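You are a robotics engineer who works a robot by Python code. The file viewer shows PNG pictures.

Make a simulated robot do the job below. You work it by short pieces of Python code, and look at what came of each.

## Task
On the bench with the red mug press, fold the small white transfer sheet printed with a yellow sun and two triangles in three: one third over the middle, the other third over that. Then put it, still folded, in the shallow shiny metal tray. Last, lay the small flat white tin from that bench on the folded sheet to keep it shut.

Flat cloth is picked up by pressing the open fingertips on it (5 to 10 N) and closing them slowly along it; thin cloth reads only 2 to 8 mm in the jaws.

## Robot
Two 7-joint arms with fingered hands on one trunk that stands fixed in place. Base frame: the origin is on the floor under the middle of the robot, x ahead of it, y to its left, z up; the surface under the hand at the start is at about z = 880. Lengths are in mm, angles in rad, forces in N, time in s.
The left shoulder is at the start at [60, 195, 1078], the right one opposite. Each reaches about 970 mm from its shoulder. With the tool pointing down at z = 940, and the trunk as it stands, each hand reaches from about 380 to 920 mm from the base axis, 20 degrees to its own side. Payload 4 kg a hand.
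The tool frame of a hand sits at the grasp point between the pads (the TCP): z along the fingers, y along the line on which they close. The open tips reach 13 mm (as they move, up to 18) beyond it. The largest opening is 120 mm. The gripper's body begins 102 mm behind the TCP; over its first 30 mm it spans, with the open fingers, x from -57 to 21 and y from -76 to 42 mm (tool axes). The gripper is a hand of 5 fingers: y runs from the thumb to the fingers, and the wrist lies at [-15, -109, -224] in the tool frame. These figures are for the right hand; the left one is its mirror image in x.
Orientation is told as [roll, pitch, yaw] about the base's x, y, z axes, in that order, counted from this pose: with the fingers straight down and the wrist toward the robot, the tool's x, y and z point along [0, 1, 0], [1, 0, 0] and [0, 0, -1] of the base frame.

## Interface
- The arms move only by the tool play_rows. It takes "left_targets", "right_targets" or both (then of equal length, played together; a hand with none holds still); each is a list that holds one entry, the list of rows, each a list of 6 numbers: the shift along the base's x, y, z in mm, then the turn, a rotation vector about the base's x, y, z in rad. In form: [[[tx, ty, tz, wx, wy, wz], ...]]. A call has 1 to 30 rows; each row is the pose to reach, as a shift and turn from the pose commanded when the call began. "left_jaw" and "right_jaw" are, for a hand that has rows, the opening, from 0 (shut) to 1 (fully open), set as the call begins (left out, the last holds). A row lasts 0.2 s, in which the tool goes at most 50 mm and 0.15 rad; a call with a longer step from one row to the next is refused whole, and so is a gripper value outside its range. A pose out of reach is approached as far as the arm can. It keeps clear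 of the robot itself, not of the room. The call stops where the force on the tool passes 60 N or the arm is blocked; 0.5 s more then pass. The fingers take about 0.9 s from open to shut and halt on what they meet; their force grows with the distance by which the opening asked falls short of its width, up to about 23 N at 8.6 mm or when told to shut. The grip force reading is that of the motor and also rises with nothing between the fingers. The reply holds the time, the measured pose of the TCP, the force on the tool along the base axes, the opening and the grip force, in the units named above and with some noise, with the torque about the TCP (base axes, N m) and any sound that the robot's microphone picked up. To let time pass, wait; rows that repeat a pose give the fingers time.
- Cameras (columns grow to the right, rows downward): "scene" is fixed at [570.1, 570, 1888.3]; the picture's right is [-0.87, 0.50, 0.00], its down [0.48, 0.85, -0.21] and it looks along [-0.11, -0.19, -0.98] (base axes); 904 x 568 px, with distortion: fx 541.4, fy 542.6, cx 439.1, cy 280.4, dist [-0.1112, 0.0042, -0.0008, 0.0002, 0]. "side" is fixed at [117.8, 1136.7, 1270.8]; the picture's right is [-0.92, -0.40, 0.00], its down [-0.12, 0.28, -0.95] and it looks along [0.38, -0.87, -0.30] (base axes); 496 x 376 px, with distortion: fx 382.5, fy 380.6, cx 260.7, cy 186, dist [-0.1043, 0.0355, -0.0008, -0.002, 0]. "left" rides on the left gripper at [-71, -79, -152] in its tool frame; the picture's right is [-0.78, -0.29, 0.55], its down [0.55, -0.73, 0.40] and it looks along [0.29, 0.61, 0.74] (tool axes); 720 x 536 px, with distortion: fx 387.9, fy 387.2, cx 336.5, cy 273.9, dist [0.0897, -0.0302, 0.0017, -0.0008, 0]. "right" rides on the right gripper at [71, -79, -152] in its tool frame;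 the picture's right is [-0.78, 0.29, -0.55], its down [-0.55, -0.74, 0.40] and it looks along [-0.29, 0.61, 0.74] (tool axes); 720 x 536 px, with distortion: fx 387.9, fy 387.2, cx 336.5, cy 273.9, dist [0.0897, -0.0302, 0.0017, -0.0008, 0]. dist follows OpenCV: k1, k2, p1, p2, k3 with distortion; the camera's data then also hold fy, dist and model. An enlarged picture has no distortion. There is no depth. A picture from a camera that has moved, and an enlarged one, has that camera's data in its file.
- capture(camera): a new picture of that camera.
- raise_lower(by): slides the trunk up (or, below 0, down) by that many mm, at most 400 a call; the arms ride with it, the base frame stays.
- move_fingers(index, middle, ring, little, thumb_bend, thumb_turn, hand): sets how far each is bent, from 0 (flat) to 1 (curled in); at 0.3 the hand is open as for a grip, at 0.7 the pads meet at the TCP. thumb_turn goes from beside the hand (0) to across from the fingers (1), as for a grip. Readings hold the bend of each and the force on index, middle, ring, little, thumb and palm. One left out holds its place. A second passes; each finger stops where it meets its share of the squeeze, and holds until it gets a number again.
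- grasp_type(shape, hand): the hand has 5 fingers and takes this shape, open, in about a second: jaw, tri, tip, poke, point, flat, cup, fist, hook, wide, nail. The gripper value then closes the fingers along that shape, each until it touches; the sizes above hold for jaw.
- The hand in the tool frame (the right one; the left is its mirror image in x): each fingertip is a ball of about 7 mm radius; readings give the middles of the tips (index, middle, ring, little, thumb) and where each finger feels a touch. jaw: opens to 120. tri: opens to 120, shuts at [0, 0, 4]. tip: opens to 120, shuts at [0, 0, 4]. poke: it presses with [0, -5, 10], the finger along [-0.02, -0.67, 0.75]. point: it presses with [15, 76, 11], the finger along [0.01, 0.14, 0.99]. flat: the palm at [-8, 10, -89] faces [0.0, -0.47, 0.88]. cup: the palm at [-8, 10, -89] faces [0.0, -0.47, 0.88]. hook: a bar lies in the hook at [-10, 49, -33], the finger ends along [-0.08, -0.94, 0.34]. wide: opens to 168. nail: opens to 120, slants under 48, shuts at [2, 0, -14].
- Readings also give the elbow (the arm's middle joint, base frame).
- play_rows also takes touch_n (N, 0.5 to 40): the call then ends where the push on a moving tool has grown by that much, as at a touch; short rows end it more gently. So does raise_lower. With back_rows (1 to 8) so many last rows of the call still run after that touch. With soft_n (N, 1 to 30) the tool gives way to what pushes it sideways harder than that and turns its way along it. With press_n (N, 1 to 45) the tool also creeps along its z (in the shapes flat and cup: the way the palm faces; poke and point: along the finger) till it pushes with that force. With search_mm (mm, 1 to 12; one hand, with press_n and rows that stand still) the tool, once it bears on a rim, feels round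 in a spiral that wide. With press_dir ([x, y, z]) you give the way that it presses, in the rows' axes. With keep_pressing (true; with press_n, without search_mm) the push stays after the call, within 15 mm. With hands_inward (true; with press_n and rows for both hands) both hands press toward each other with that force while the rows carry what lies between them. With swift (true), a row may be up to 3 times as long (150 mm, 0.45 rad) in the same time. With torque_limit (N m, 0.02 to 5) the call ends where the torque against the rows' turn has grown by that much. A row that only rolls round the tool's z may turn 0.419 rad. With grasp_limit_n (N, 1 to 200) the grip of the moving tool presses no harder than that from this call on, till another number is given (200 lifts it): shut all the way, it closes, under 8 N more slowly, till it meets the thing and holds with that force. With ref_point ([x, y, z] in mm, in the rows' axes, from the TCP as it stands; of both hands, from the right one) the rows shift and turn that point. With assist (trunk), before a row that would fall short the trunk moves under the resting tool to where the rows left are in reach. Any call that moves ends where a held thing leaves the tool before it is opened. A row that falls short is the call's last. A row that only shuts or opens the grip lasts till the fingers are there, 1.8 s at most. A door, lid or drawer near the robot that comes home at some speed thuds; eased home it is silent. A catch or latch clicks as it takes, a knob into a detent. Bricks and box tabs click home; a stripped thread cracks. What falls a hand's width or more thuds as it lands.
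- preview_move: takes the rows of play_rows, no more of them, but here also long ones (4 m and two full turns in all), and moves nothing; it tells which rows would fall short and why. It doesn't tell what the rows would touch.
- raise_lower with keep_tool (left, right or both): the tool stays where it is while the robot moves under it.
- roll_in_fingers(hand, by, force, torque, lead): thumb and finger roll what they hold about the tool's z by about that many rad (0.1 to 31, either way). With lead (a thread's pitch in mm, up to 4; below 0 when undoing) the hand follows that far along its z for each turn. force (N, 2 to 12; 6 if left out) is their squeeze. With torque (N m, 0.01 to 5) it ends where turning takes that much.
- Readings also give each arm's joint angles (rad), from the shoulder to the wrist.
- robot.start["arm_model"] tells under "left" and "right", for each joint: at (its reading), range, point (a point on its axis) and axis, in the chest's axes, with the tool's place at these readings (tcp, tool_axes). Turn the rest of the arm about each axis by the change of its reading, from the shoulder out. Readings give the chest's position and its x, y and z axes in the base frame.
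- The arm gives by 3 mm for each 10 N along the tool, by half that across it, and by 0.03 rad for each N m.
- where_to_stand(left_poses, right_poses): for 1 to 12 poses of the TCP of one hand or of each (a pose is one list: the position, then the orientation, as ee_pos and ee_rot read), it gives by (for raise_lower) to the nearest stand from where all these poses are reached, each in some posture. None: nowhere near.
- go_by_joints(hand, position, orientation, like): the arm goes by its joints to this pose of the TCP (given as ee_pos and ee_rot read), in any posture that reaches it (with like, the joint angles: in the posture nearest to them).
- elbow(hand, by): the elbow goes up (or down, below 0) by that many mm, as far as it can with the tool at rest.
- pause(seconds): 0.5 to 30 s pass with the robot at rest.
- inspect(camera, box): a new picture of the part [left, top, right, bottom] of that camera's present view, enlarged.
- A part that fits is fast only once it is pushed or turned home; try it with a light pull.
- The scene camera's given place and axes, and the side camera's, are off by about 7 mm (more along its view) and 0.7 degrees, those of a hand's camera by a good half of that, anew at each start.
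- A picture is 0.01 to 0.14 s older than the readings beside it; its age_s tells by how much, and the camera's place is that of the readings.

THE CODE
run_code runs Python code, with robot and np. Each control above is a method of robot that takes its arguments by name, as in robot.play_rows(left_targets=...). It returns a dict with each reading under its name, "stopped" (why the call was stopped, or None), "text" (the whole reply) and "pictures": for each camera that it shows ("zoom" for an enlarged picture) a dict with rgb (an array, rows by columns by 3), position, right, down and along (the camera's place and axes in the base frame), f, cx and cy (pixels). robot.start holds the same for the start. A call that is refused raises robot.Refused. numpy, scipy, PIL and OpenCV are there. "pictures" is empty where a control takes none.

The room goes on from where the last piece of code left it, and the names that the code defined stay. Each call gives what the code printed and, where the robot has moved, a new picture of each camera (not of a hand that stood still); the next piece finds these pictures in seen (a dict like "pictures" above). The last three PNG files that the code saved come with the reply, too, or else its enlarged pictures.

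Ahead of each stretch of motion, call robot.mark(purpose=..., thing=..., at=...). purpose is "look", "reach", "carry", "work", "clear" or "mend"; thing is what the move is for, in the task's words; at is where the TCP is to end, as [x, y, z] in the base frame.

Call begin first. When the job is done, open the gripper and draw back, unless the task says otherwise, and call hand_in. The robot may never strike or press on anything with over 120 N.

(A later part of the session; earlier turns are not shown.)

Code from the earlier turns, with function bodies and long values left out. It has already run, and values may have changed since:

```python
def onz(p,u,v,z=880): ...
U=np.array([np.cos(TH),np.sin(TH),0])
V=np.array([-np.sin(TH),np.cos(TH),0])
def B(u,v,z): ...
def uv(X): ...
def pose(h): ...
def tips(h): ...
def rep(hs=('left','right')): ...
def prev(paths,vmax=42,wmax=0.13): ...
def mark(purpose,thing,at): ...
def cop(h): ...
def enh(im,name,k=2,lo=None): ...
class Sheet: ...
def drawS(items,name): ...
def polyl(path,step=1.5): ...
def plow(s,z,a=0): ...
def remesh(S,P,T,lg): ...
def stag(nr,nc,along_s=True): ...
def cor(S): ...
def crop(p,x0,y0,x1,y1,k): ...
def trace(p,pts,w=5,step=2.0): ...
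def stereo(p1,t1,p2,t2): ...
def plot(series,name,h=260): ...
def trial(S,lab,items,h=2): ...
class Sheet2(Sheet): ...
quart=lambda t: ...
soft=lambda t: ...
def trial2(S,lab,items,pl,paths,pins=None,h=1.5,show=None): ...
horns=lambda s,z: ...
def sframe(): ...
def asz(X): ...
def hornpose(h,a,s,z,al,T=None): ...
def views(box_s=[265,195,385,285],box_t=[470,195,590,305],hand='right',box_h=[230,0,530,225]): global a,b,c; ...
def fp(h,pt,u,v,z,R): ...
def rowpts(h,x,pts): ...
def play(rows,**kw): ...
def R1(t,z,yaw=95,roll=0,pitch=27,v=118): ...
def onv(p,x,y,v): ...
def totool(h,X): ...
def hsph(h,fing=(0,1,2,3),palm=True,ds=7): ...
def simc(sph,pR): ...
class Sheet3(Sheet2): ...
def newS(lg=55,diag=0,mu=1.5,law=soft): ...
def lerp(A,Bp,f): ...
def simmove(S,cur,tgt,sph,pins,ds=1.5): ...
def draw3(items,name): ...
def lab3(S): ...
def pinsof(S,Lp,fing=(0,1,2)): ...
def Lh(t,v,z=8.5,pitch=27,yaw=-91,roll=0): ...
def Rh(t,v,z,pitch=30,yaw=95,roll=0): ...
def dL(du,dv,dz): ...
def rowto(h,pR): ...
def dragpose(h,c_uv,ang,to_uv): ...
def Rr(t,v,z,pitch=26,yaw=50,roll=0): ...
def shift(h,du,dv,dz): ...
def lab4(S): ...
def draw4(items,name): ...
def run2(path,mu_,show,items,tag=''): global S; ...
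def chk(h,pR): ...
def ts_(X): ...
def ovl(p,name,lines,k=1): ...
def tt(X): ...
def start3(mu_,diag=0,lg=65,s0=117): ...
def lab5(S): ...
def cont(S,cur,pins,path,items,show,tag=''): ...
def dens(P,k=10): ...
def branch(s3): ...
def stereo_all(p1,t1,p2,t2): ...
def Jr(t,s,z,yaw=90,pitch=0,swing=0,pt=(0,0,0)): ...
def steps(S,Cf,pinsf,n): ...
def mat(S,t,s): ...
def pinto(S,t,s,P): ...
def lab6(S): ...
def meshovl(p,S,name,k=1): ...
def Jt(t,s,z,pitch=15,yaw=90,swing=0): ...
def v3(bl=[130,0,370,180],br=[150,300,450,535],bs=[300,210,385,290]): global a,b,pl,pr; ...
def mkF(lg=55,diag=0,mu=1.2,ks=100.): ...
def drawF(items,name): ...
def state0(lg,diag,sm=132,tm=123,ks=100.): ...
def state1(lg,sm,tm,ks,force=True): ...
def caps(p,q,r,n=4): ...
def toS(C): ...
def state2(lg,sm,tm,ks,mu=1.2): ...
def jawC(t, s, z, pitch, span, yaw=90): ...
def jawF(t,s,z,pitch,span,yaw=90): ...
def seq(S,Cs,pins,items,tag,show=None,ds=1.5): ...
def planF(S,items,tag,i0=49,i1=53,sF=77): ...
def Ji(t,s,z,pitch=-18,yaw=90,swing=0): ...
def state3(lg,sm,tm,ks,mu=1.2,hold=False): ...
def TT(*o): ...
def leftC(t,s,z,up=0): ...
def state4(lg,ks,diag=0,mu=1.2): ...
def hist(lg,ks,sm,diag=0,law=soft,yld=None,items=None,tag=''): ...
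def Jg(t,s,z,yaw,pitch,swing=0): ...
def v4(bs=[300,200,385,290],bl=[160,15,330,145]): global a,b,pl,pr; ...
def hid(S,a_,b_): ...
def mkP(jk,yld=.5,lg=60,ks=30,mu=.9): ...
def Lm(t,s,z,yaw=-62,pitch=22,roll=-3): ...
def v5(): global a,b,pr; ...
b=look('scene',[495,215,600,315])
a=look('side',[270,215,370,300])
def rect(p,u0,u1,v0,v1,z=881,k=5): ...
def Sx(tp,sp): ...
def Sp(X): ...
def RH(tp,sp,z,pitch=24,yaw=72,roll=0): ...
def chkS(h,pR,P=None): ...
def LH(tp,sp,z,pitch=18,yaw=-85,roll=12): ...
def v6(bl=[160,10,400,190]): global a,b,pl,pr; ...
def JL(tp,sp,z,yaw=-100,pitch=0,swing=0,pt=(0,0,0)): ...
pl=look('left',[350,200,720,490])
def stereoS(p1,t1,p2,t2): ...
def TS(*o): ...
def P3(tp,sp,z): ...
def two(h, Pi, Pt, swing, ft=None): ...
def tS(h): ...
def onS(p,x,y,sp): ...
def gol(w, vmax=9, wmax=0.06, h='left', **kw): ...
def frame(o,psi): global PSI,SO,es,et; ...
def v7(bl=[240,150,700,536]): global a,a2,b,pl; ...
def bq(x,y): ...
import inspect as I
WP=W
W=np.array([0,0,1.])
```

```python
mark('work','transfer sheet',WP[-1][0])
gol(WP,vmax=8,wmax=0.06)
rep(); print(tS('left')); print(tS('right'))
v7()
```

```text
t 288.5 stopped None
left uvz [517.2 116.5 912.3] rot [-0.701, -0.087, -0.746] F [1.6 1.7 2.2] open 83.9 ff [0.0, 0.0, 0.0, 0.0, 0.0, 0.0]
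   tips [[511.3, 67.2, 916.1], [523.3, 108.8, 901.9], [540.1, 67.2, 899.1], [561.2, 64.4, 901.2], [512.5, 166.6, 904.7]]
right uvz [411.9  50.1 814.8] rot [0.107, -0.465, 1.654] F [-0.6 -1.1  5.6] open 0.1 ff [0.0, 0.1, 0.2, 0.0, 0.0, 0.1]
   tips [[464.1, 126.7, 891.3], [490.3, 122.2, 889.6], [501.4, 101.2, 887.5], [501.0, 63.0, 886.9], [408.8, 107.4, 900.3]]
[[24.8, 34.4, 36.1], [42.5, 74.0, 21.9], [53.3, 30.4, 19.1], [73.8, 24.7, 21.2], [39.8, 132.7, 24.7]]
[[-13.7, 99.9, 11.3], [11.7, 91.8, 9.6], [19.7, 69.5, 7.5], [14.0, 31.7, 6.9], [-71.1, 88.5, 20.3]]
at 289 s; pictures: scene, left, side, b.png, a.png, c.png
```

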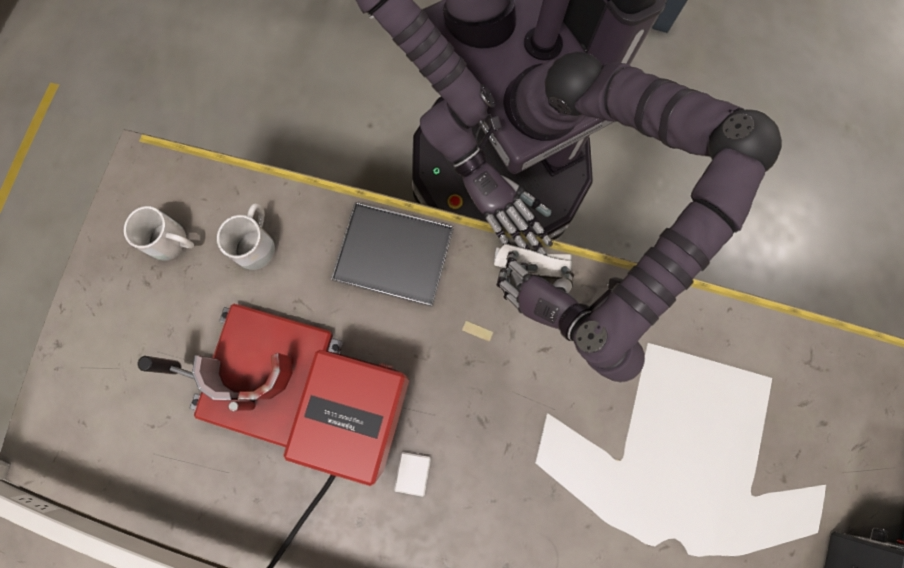

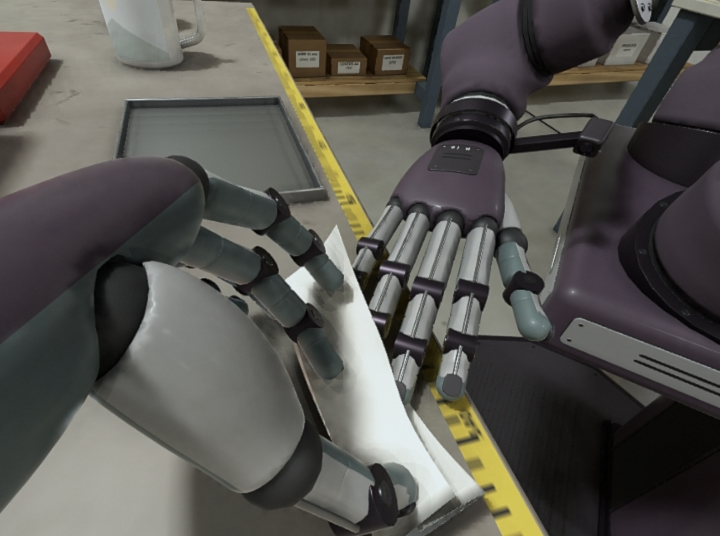

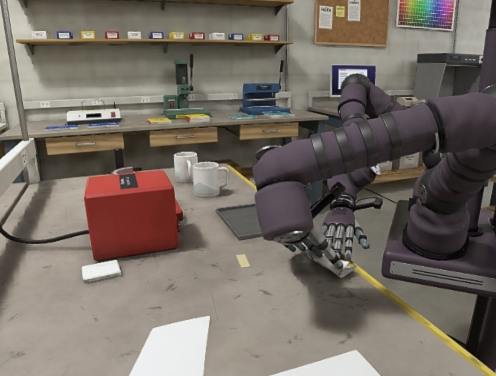

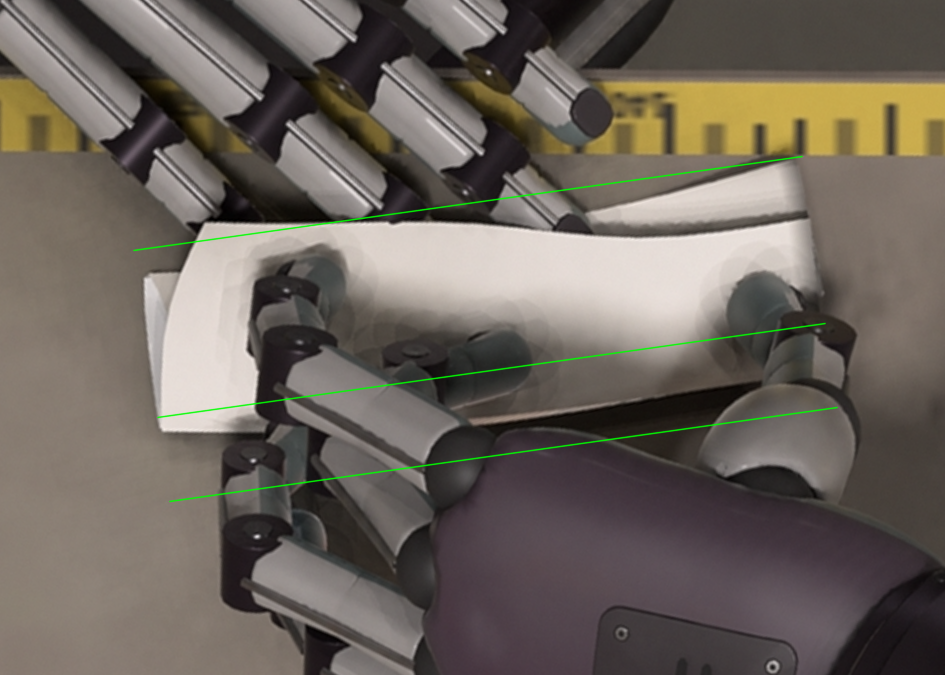

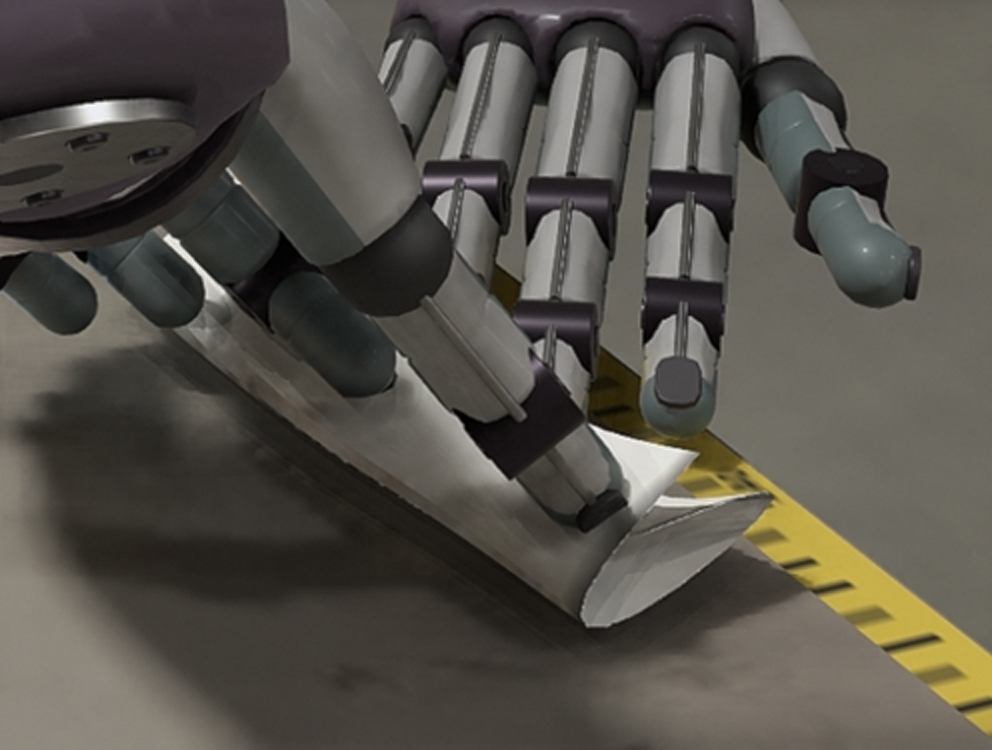

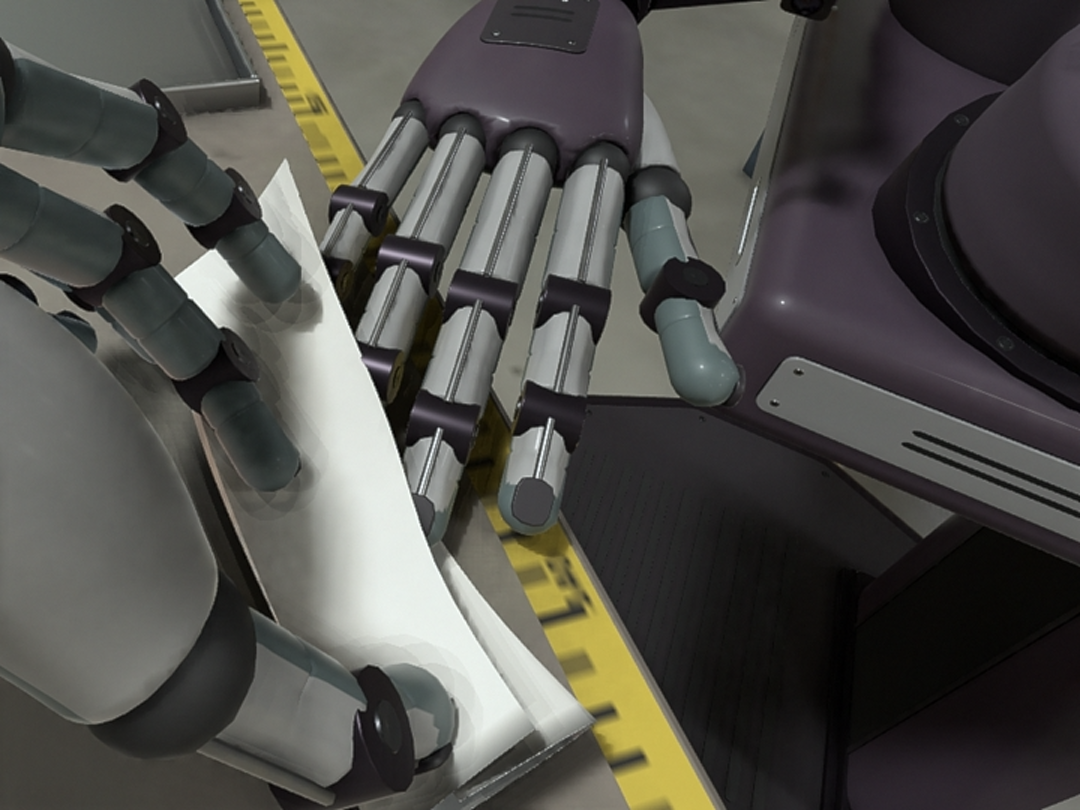

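```python
mark('clear','transfer sheet',shift('right',-34,-43,10)[0] if False else pose('right')[0]+np.array([0,0,9]))
r=play({'right':np.array([[0,0,4,0,0,0],[0,0,8,0,0,0],[0,0,9,0,0,0]],float)})
rep(); print(tS('left')); print(tS('right'))
v7()
```

```text
t 289.8 stopped None
left uvz [517.2 116.3 912.1] rot [-0.7, -0.09, -0.745] F [1.  1.1 2. ] open 83.8 ff [0.1, 0.0, 0.0, 0.0, 0.1, 0.0]
   tips [[511.4, 67.0, 916.1], [523.0, 108.9, 902.6], [540.2, 66.9, 899.1], [561.3, 64.2, 901.2], [512.5, 166.4, 904.3]]
right uvz [410.9  51.3 820.3] rot [0.115, -0.45, 1.651] F [-1.1 -0.4  1.3] open 0.1 ff [0.1, 0.0, 0.0, 0.0, 0.1, 0.1]
   tips [[464.2, 128.3, 895.5], [490.4, 123.9, 893.4], [500.8, 102.1, 886.9], [501.9, 65.2, 886.4], [409.1, 109.2, 905.5]]
[[24.9, 34.2, 36.1], [42.2, 74.1, 22.6], [53.4, 30.1, 19.1], [73.9, 24.5, 21.2], [39.8, 132.5, 24.3]]
[[-13.3, 101.5, 15.5], [12.0, 93.5, 13.4], [19.3, 70.5, 6.9], [15.2, 33.8, 6.4], [-70.6, 90.3, 25.5]]
at 290 s; pictures: scene, right, side, b.png, a.png, c.png
```

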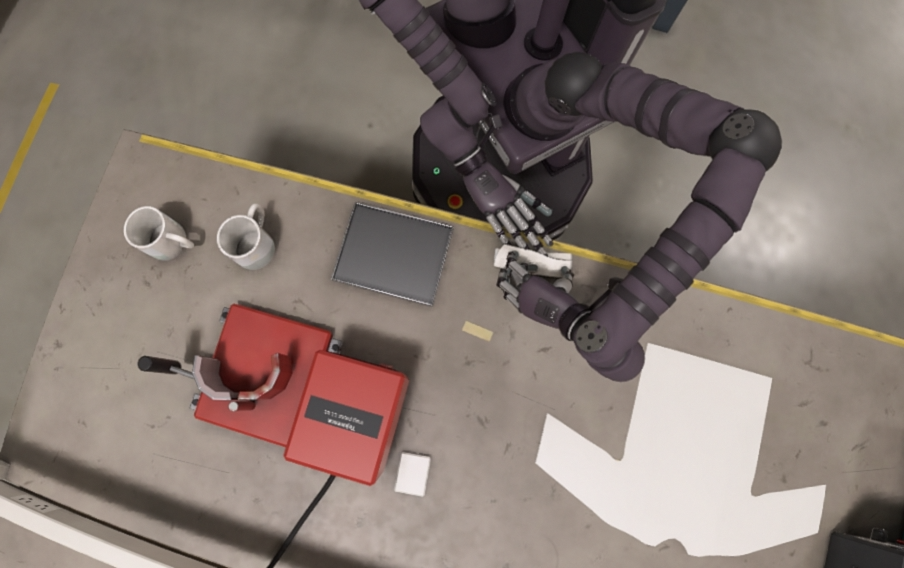

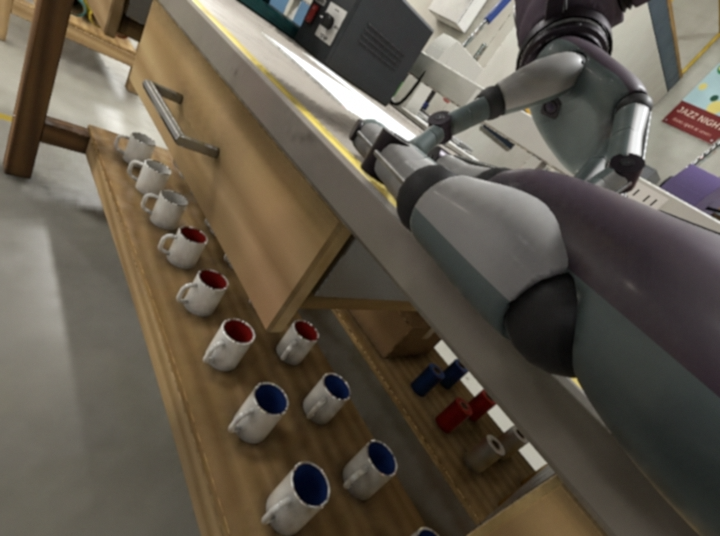

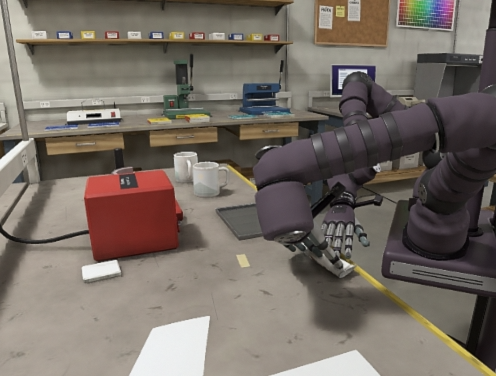

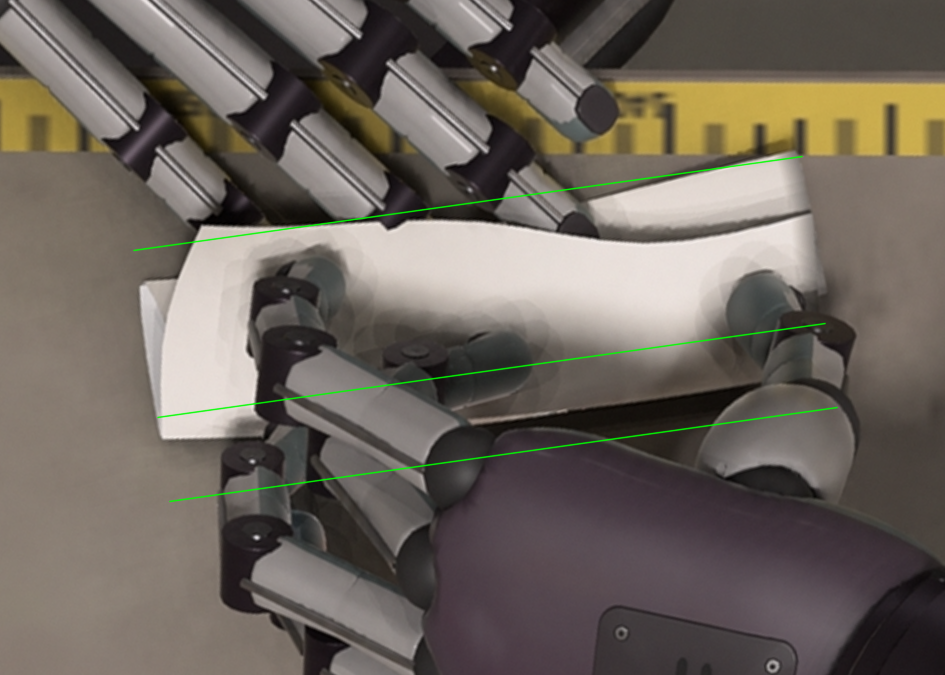

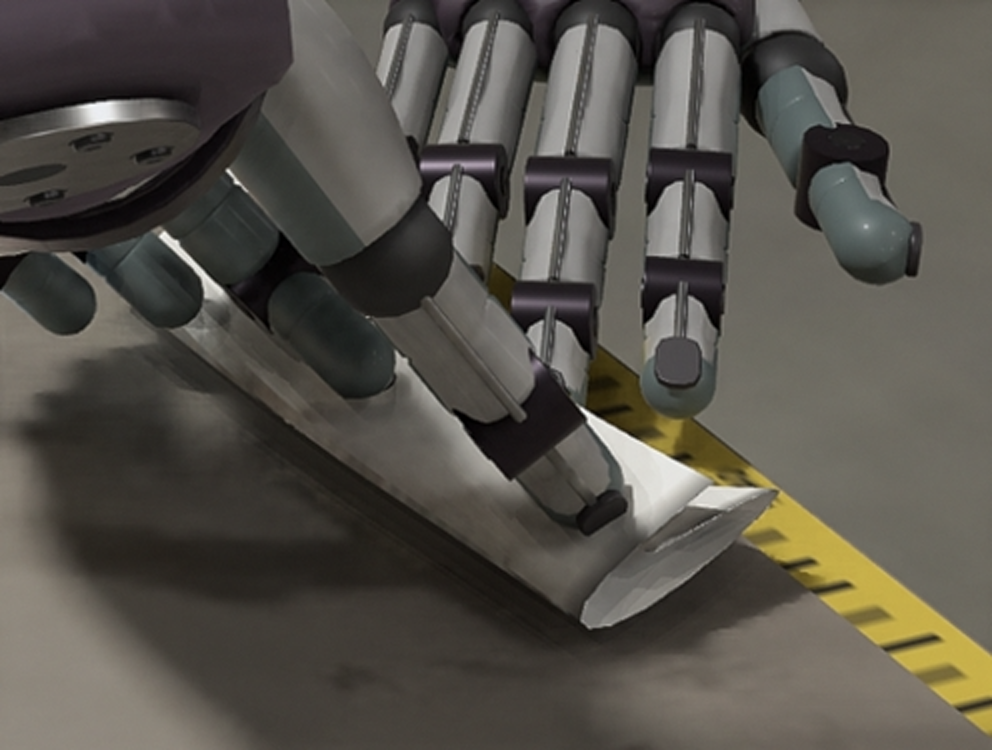

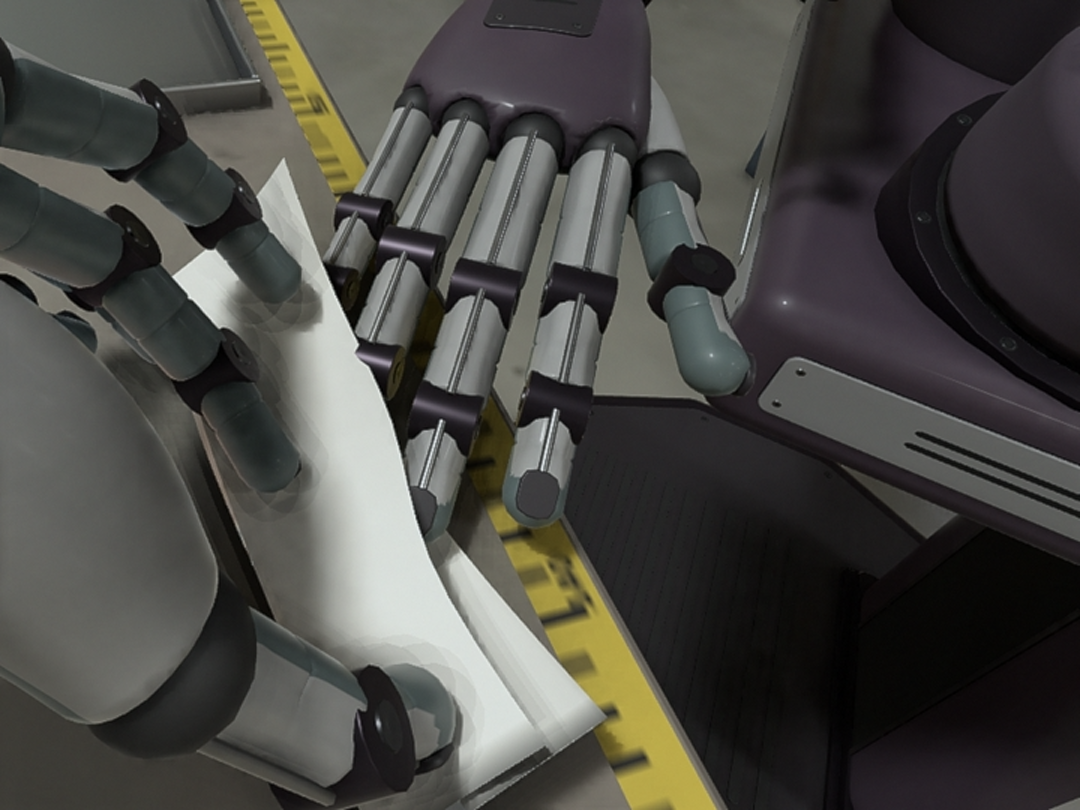

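```python
r=play({'right':np.array([[0,0,3,0,0,0],[0,0,4.5,0,0,0]],float)})
rep(); print(tS('left')); print(tS('right'))
v7()
```

```text
t 291.6 stopped None
left uvz [517.3 117.1 912.1] rot [-0.702, -0.088, -0.747] F [-0.2  0.8 -0.8] open 83.8 ff [0.1, 0.1, 0.0, 0.0, 0.1, 0.0]
   tips [[511.4, 67.8, 916.0], [522.9, 109.6, 901.5], [540.1, 67.7, 898.9], [561.3, 64.9, 901.0], [512.7, 167.2, 904.4]]
right uvz [410.8  51.3 824.6] rot [0.119, -0.442, 1.652] F [-0.7 -0.1  0.1] open 0.1 ff [0.0, 0.1, 0.0, 0.1, 0.0, 0.1]
   tips [[464.5, 128.8, 899.1], [490.7, 124.3, 896.8], [501.5, 103.2, 894.8], [500.9, 67.2, 888.8], [409.5, 109.5, 909.6]]
[[25.0, 35.0, 36.0], [42.2, 74.8, 21.5], [53.4, 30.9, 18.9], [74.0, 25.2, 21.0], [40.1, 133.3, 24.4]]
[[-13.0, 101.9, 19.1], [12.3, 93.8, 16.8], [20.1, 71.4, 14.8], [14.5, 35.9, 8.8], [-70.1, 90.5, 29.6]]
at 292 s; pictures: scene, right, side, b.png, a.png, c.png
```

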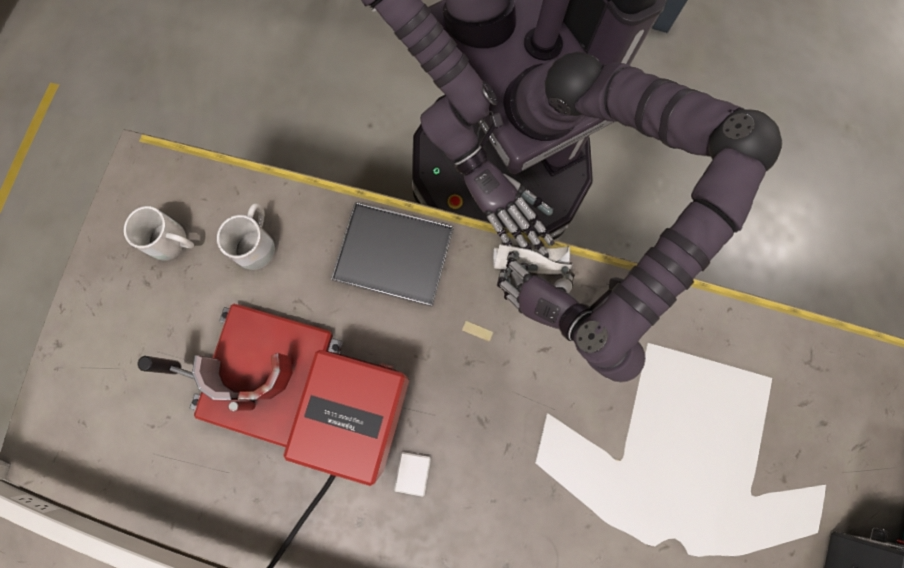

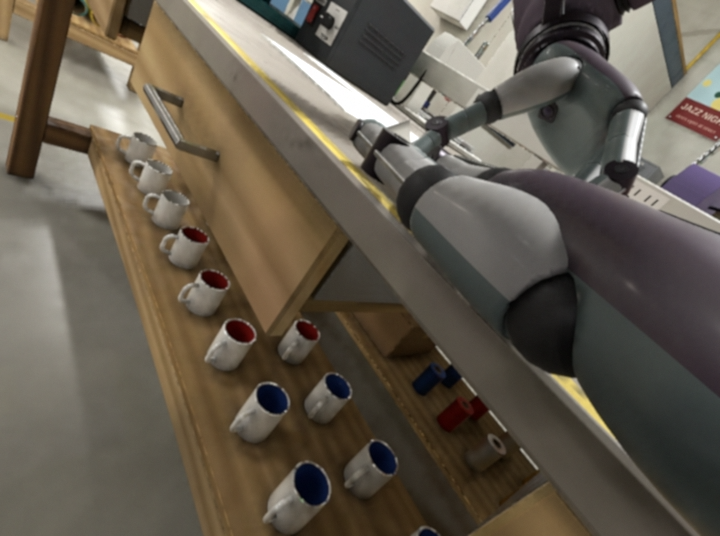

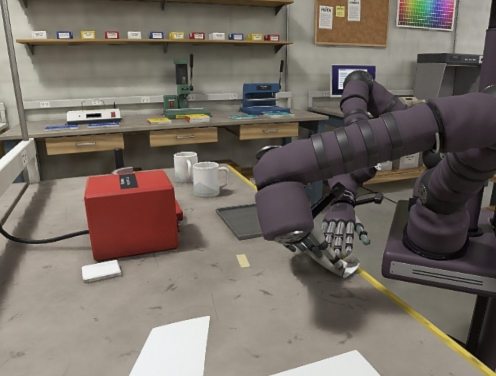

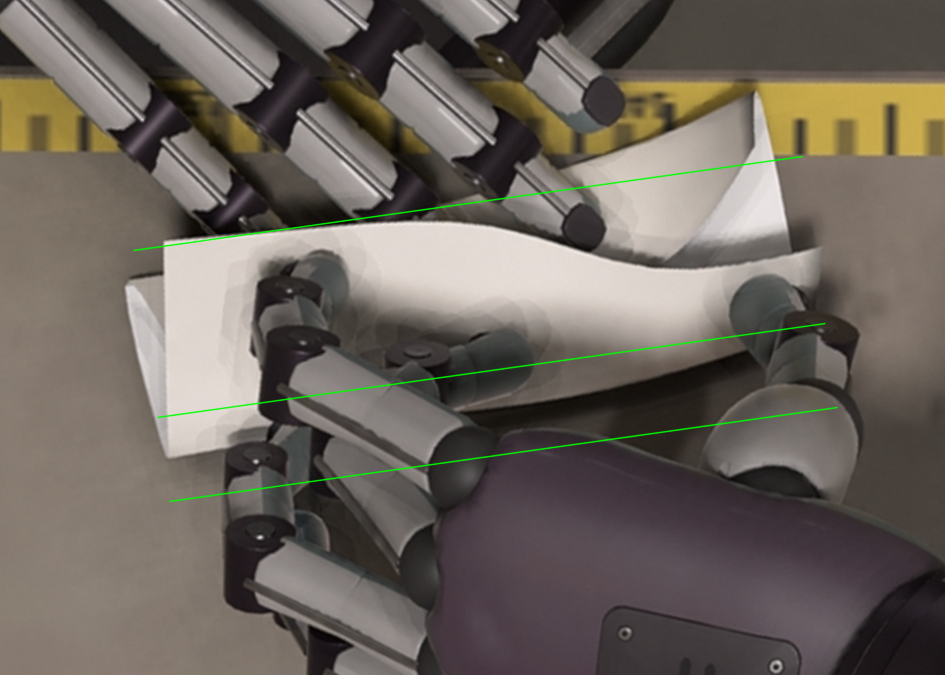

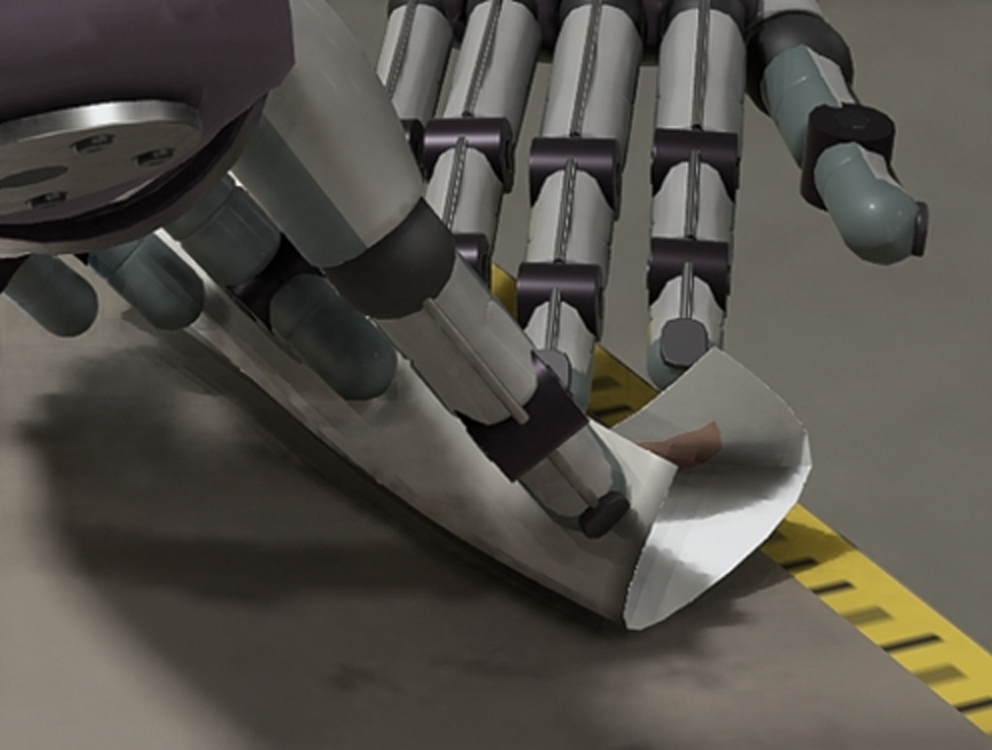

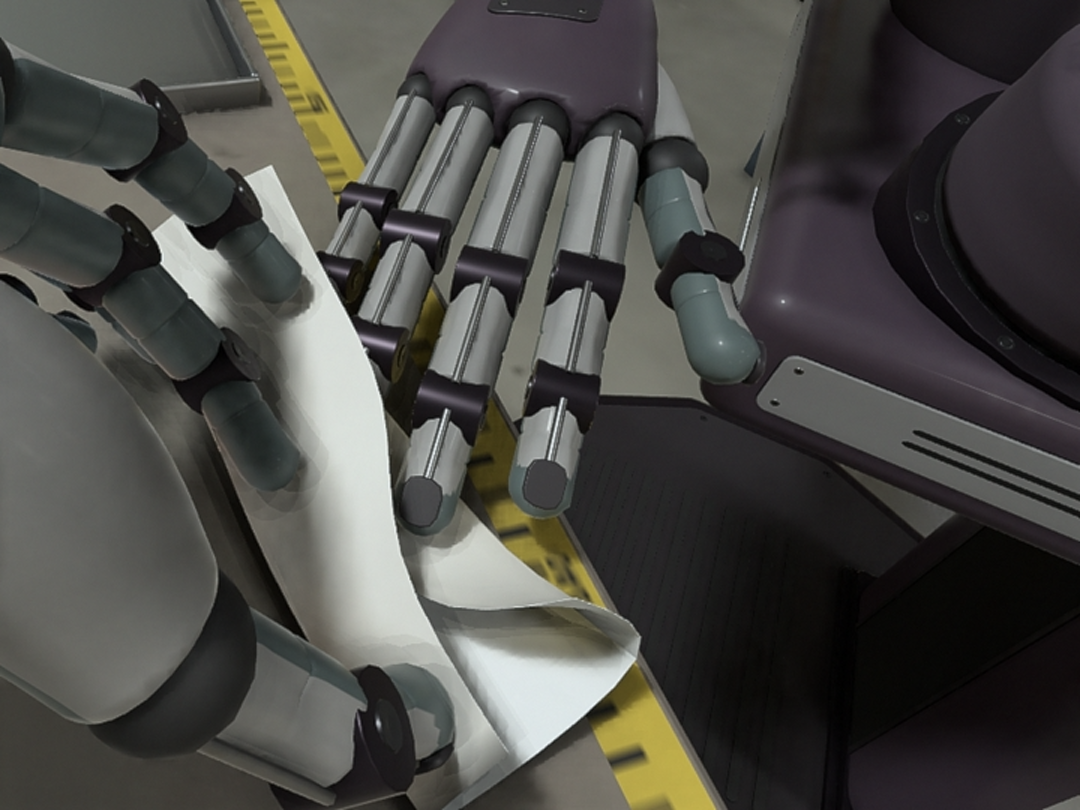

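```python
for nm_ in ('a','a2','b','pl'):
    o=globals()[nm_]
    print(nm_, type(o), (o['rgb'].shape,o['f'],o['cx'],o['cy']) if isinstance(o,dict) else o)
import dis
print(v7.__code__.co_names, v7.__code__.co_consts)
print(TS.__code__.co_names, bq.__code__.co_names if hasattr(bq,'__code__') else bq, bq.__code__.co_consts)
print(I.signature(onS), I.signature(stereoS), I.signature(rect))
```

```text
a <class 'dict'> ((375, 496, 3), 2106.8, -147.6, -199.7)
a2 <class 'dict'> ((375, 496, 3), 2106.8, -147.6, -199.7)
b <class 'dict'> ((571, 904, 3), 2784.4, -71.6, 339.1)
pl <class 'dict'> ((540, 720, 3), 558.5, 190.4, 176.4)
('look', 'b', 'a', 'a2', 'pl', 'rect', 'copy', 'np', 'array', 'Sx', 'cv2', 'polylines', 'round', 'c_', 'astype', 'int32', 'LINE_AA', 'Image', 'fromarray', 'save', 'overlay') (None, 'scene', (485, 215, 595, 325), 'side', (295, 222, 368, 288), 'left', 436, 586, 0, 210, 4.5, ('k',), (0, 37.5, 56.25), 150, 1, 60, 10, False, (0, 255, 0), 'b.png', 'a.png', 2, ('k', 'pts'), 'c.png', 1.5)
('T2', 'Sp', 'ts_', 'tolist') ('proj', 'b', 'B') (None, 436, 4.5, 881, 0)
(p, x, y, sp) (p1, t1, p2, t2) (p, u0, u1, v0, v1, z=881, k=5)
at 292 s; pictures: none, as the robot has not moved
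```

```python
def tri3(sa=None,sc=None,sb=None):
    o=[]
    if sa: o.append((a,sa[0]/2,sa[1]/2))
    if sc: o.append((pl,sc[0]/1.5,sc[1]/1.5))
    if sb: o.append((b,*bq(*sb)))
    return TS(*o)
print('crease2 L',tri3((632,628),(505,757)))
print('flap2 L corner',tri3((675,463),None,(822,248)))
print('V L',tri3((810,465),(640,645)),tri3((810,465),(640,645),(757,92)))
print('flap1 L corner',tri3((717,350),None,(757,150)),tri3((717,350),(590,598)))
print('flap2 R corner',tri3(None,(273,167),(165,241)))
print('crease2 R',tri3(None,(155,232),(168,457)))
print('V R', np.round(Sp(*ts_(onz(b,*bq(127,285),884))[:2]),1))
```

```text
crease2 L ([22.6, 141.6, -3.4], [5.0, 5.0])
flap2 L corner ([28.1, 145.7, 31.5], [1.5, 1.5])
V L ([-10.7, 140.7, 18.5], [0.2, 0.2]) ([-11.1, 139.7, 17.4], [0.8, 0.7, 1.2])
flap1 L corner ([8.2, 132.7, 42.0], [1.7, 1.7]) ([8.1, 135.2, 43.7], [0.3, 0.3])
flap2 R corner ([13.4, 3.5, 45.5], [0.9, 0.9])
crease2 R ([50.3, -0.6, 27.0], [2.9, 2.9])
Traceback (most recent call last):
  File "code264", line 13, in <module>
    print('V R', np.round(Sp(*ts_(onz(b,*bq(127,285),884))[:2]),1))
                          ~~^^^^^^^^^^^^^^^^^^^^^^^^^^^^^^^^^^^
TypeError: Sp() takes 1 positional argument but 2 were given
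at 292 s; pictures: none, as the robot has not moved
```

```python
mark('mend','transfer sheet',pose('right')[0]+np.array([0,0,-10]))
r=play({'right':np.array([[0,0,-4,0,0,0],[0,0,-8,0,0,0],[0,0,-10,0,0,0]],float)})
r=play({'right':np.zeros((3,6))},press_n=6,press_dir=[0,0,-1],keep_pressing=True)
rep(); print(tS('left')); print(tS('right'))
v7()
```

```text
t 294.2 stopped None
left uvz [517.1 117.  912.1] rot [-0.699, -0.09, -0.746] F [1.1 0.  0.1] open 83.8 ff [0.0, 0.1, 0.0, 0.0, 0.1, 0.0]
   tips [[511.2, 67.7, 916.1], [522.7, 109.6, 901.5], [540.0, 67.6, 899.1], [561.2, 64.8, 901.2], [512.4, 167.1, 904.3]]
right uvz [410.8  51.8 813.8] rot [0.113, -0.461, 1.649] F [-0.8 -0.6  5.5] open 0.1 ff [0.0, 0.1, 0.1, 0.0, 0.0, 0.0]
   tips [[463.7, 128.1, 890.0], [490.8, 125.0, 887.7], [501.3, 102.3, 887.6], [501.9, 64.8, 886.9], [408.5, 109.0, 899.4]]
[[24.8, 34.9, 36.1], [42.0, 74.8, 21.5], [53.3, 30.8, 19.1], [73.9, 25.1, 21.2], [39.8, 133.2, 24.3]]
[[-13.9, 101.4, 10.0], [12.5, 94.5, 7.7], [19.8, 70.6, 7.6], [15.2, 33.4, 6.9], [-71.2, 90.1, 19.4]]
at 294 s; pictures: scene, right, side, b.png, a.png, c.png
```

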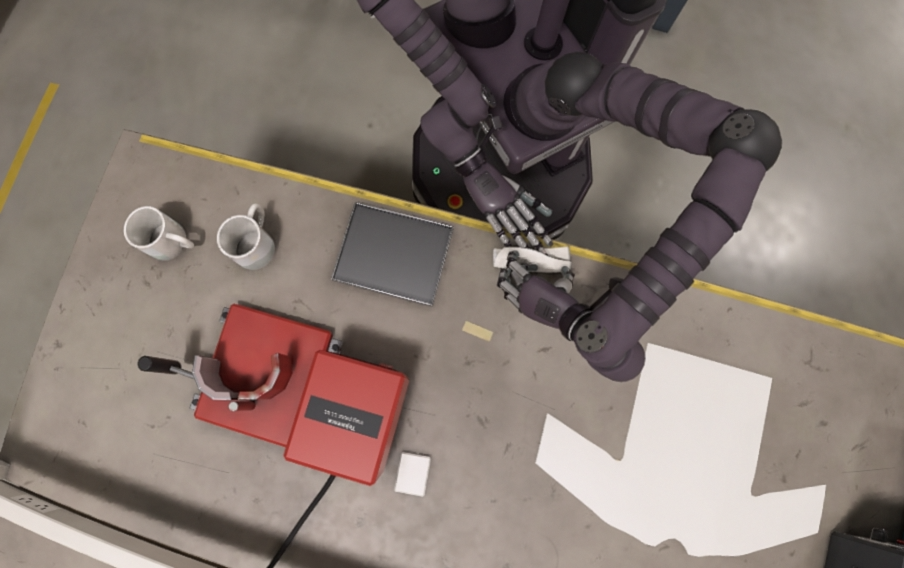

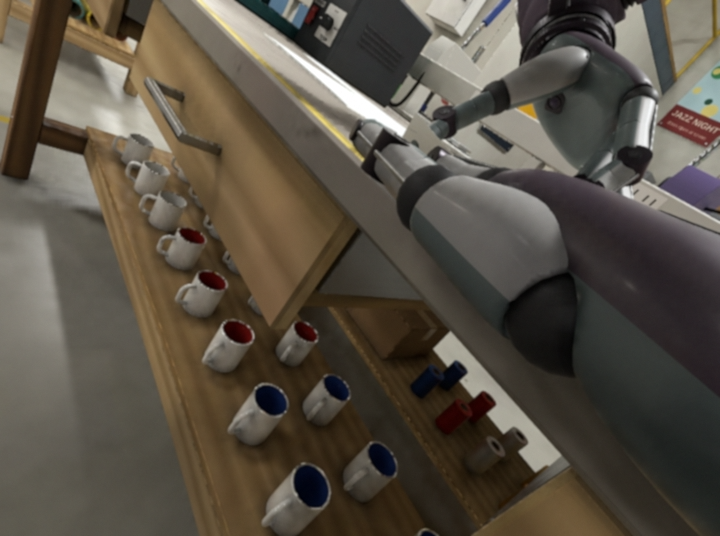

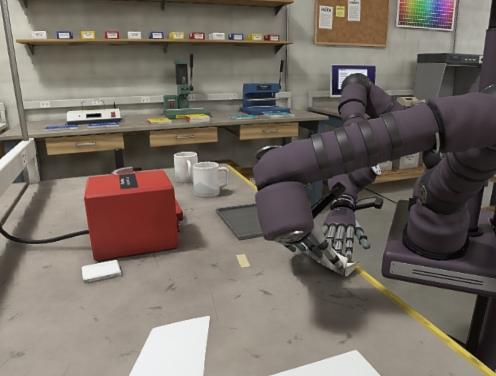

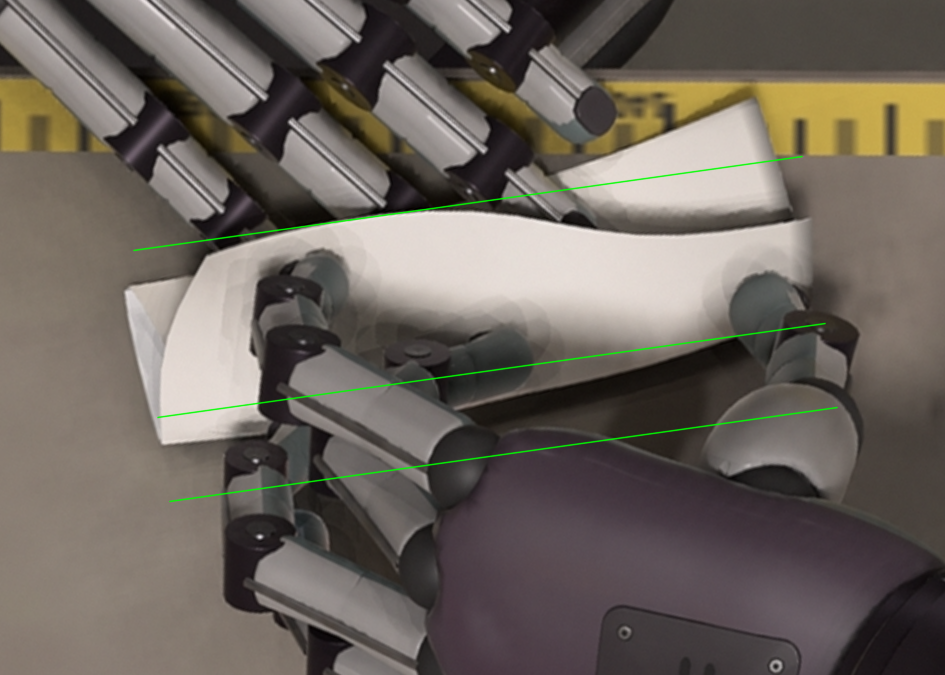

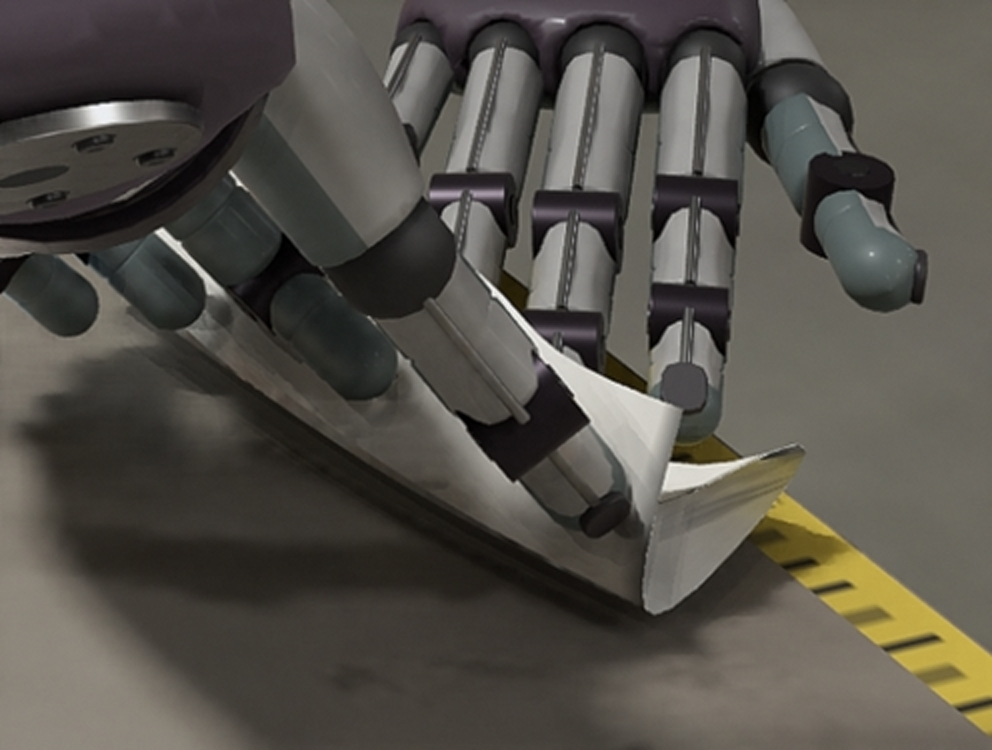

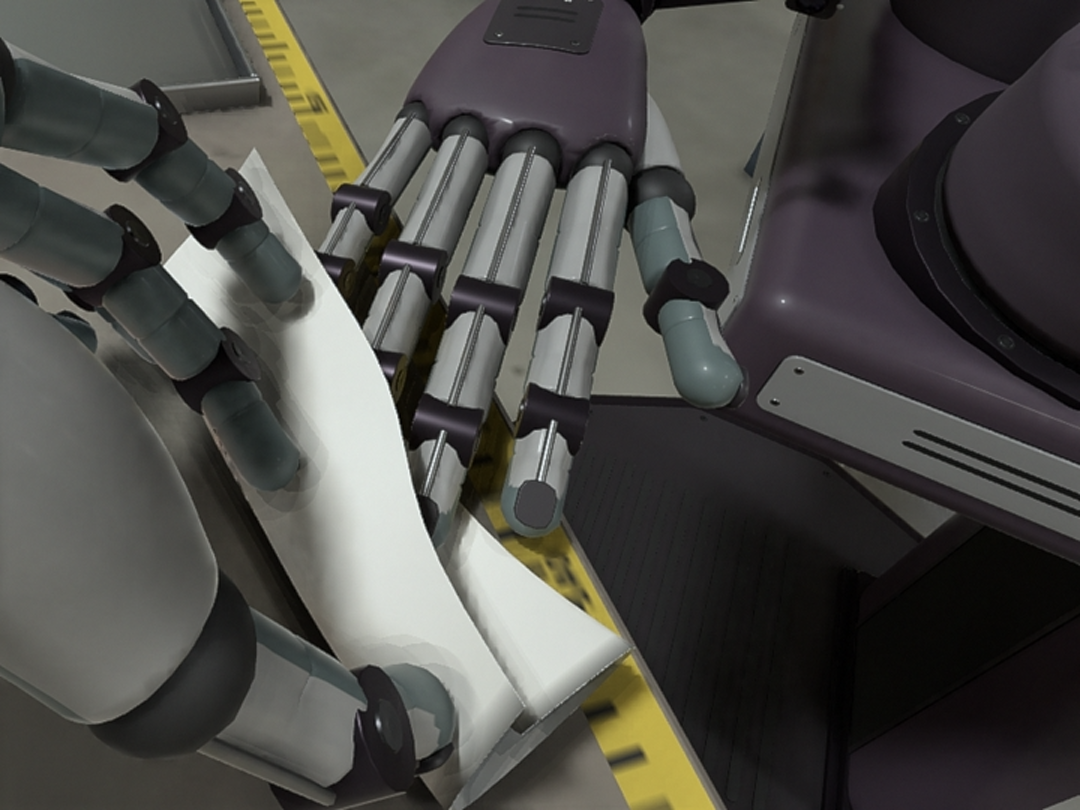

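```python
def onZ(p,x,y,z): return np.round(Sp(ts_(onz(p,x,y,880+z))),1)
print('V L',tri3((803,448),(628,648),(755,99)))
print('flap2 L corner',tri3((682,407),(523,707),(810,219)))
print('flap1 L corner',tri3((660,500),(527,730)))
print('crease2 L (side)',[onZ(a,652/2,612/2,z) for z in (0,3,6)], onS(a,652/2,612/2,141))
print('flap2 R corner',tri3(None,(253,149),(207,256)))
print('crease2 R',[onZ(b,*bq(163,443),z) for z in (2,8,14)])
print('V R',[onZ(b,*bq(126,290),z) for z in (2,8,14)])
for x,y in ((250,438),(480,403),(560,390),(650,367),(735,340)): print('crease2',onZ(b,*bq(x,y),5))
for x,y in ((553,175),(650,140),(700,120)): print('V',onZ(b,*bq(x,y),6))
```

```text
V L ([-8.4, 139.2, 20.3], [2.0, 1.8, 1.7])
flap2 L corner ([25.3, 143.4, 39.3], [2.1, 2.6, 2.0])
flap1 L corner ([24.5, 144.5, 23.7], [2.5, 2.5])
crease2 L (side) [array([-198.6,  476.8,    0. ]), array([-198.8,  481.9,    3. ]), array([-198.9,  487. ,    6. ])] [24.4, 141.0, -0.8]
flap2 R corner ([22.1, 10.7, 58.8], [1.3, 1.3])
crease2 R [array([-85.6, 389.8,   2. ]), array([-84.2, 390.6,   8. ]), array([-82.9, 391.3,  14. ])]
V R [array([-107.8,  362.8,    2. ]), array([-106.3,  363.7,    8. ]), array([-104.8,  364.7,   14. ])]
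crease2 [-97.4 404.9   5. ]
crease2 [-134.3  440.8    5. ]
crease2 [-147.2  453.2    5. ]
crease2 [-163.3  466.1    5. ]
crease2 [-179.3  477.6    5. ]
V [-184.   423.5    6. ]
V [-203.  436.    6.]
V [-213.3  442.1    6. ]
at 294 s; pictures: none, as the robot has not moved
```

```python
def onZ(p,x,y,z): return np.round(Sp(ts_(uv(onz(p,x,y,880+z)))),1)
print('crease2 L (side)',[onZ(a,652/2,612/2,z) for z in (0,3,6)], onS(a,652/2,612/2,141))
print('crease2 R',[onZ(b,*bq(163,443),z) for z in (2,8,14)])
print('V R',[onZ(b,*bq(126,290),z) for z in (2,8,14)])
for x,y in ((250,438),(480,403),(560,390),(650,367),(735,340)): print('crease2',onZ(b,*bq(x,y),5))
for x,y in ((553,175),(650,140),(700,120)): print('V',onZ(b,*bq(x,y),6))
for x,y in ((200,350),(300,425),(400,490),(500,548),(600,595)): print('side crease',onZ(a,x/2,y/2,2))
```

```text
crease2 L (side) [array([ 25.3, 141.9,   0. ]), array([ 28.8, 145.7,   3. ]), array([ 32.4, 149.4,   6. ])] [24.4, 141.0, -0.8]
crease2 R [array([43.7,  0.5,  2. ]), array([45.2,  0.1,  8. ]), array([46.8, -0.4, 14. ])]
V R [array([ 8.8, -2.9,  2. ]), array([10.6, -3.4,  8. ]), array([12.4, -3.7, 14. ])]
crease2 [46.  19.5  5. ]
crease2 [45.4 71.   5. ]
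crease2 [45.1 88.9  5. ]
crease2 [ 42.8 109.4   5. ]
crease2 [ 39.5 128.8   5. ]
V [-2.  93.8  6. ]
V [ -6.7 116.2   6. ]
V [ -9.6 127.7   6. ]
side crease [39.9 27.   2. ]
side crease [41.  60.7  2. ]
side crease [39.7 89.4  2. ]
side crease [ 36.9 114.5   2. ]
side crease [ 31.9 135.6   2. ]
at 294 s; pictures: none, as the robot has not moved
```

```python
p_,R_=pose('left'); print(type(R_), p_)
def Rm(R): return R.as_matrix() if hasattr(R,'as_matrix') else np.array(R)
def ftool(h):
    p,R=pose(h); T=np.array(tips(h)); 
    return T
print(np.round(ftool('left'),1))
w_=two('left',(24.8,34.9,36.1),(39.8,133.2,24.3),-40); print(w_[0], Rm(w_[1]).round(2), Rm(R_).round(2))
```

```text
<class 'numpy.ndarray'> [282.9 448.4 912.1]
[[511.2  67.7 916.1]
 [522.7 109.6 901.5]
 [540.   67.6 899.1]
 [561.2  64.8 901.2]
 [512.4 167.1 904.3]]
[282.9 448.4 912.1] [[ 0.6  0.7 -0.4]
 [ 0.5 -0.7 -0.5]
 [-0.6  0.1 -0.8]] [[ 0.6  0.7 -0.4]
 [ 0.5 -0.7 -0.5]
 [-0.6  0.1 -0.8]]
at 294 s; pictures: none, as the robot has not moved
```

```python
def tipsat(h,w):
    p,R=pose(h); T=np.array([B(*x) for x in tips(h)]); L_=(T-p)@Rm(R)
    X=L_@Rm(w[1]).T+w[0]
    return np.array([Sp(ts_(uv(x))) for x in X]).round(1)
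print(tS('right'))
for Pi,Pt,sw_ in [((24,35,36),(28,132,25),-40),((24,35,35),(19,131,20),-40),((24,35,34),(12,131,10),-40),((24,35,34),(12,131,10),-30),((24,35,34),(12,131,10),-45),((17,35,7),(12,131,9),0)]:
    w_=two('left',Pi,Pt,sw_); print(sw_,tipsat('left',w_).tolist())
```

```text
[[-13.9, 101.4, 10.0], [12.5, 94.5, 7.7], [19.8, 70.6, 7.6], [15.2, 33.4, 6.9], [-71.2, 90.1, 19.4]]
-40 [[24.0, 35.0, 36.0], [36.7, 76.6, 21.6], [52.8, 34.1, 19.0], [73.9, 30.8, 21.2], [28.1, 134.3, 24.7]]
-40 [[24.0, 35.0, 35.0], [32.9, 76.9, 18.9], [52.8, 36.2, 18.1], [74.1, 34.8, 20.4], [18.9, 133.7, 19.6]]
-40 [[24.0, 35.0, 34.0], [30.0, 75.9, 14.4], [53.0, 36.7, 17.3], [74.2, 37.2, 19.9], [12.0, 131.4, 9.9]]
-30 [[24.0, 35.0, 34.0], [31.4, 76.6, 16.4], [55.2, 38.3, 22.5], [75.7, 39.6, 28.7], [12.0, 131.4, 9.9]]
-45 [[24.0, 35.0, 34.0], [29.2, 75.6, 13.5], [51.5, 36.0, 14.9], [72.9, 36.0, 15.7], [12.0, 131.4, 9.9]]
0 [[17.0, 35.0, 7.0], [29.3, 79.1, 7.6], [49.7, 38.8, 12.5], [65.0, 36.6, 27.4], [11.8, 134.9, 9.1]]
at 294 s; pictures: none, as the robot has not moved
```

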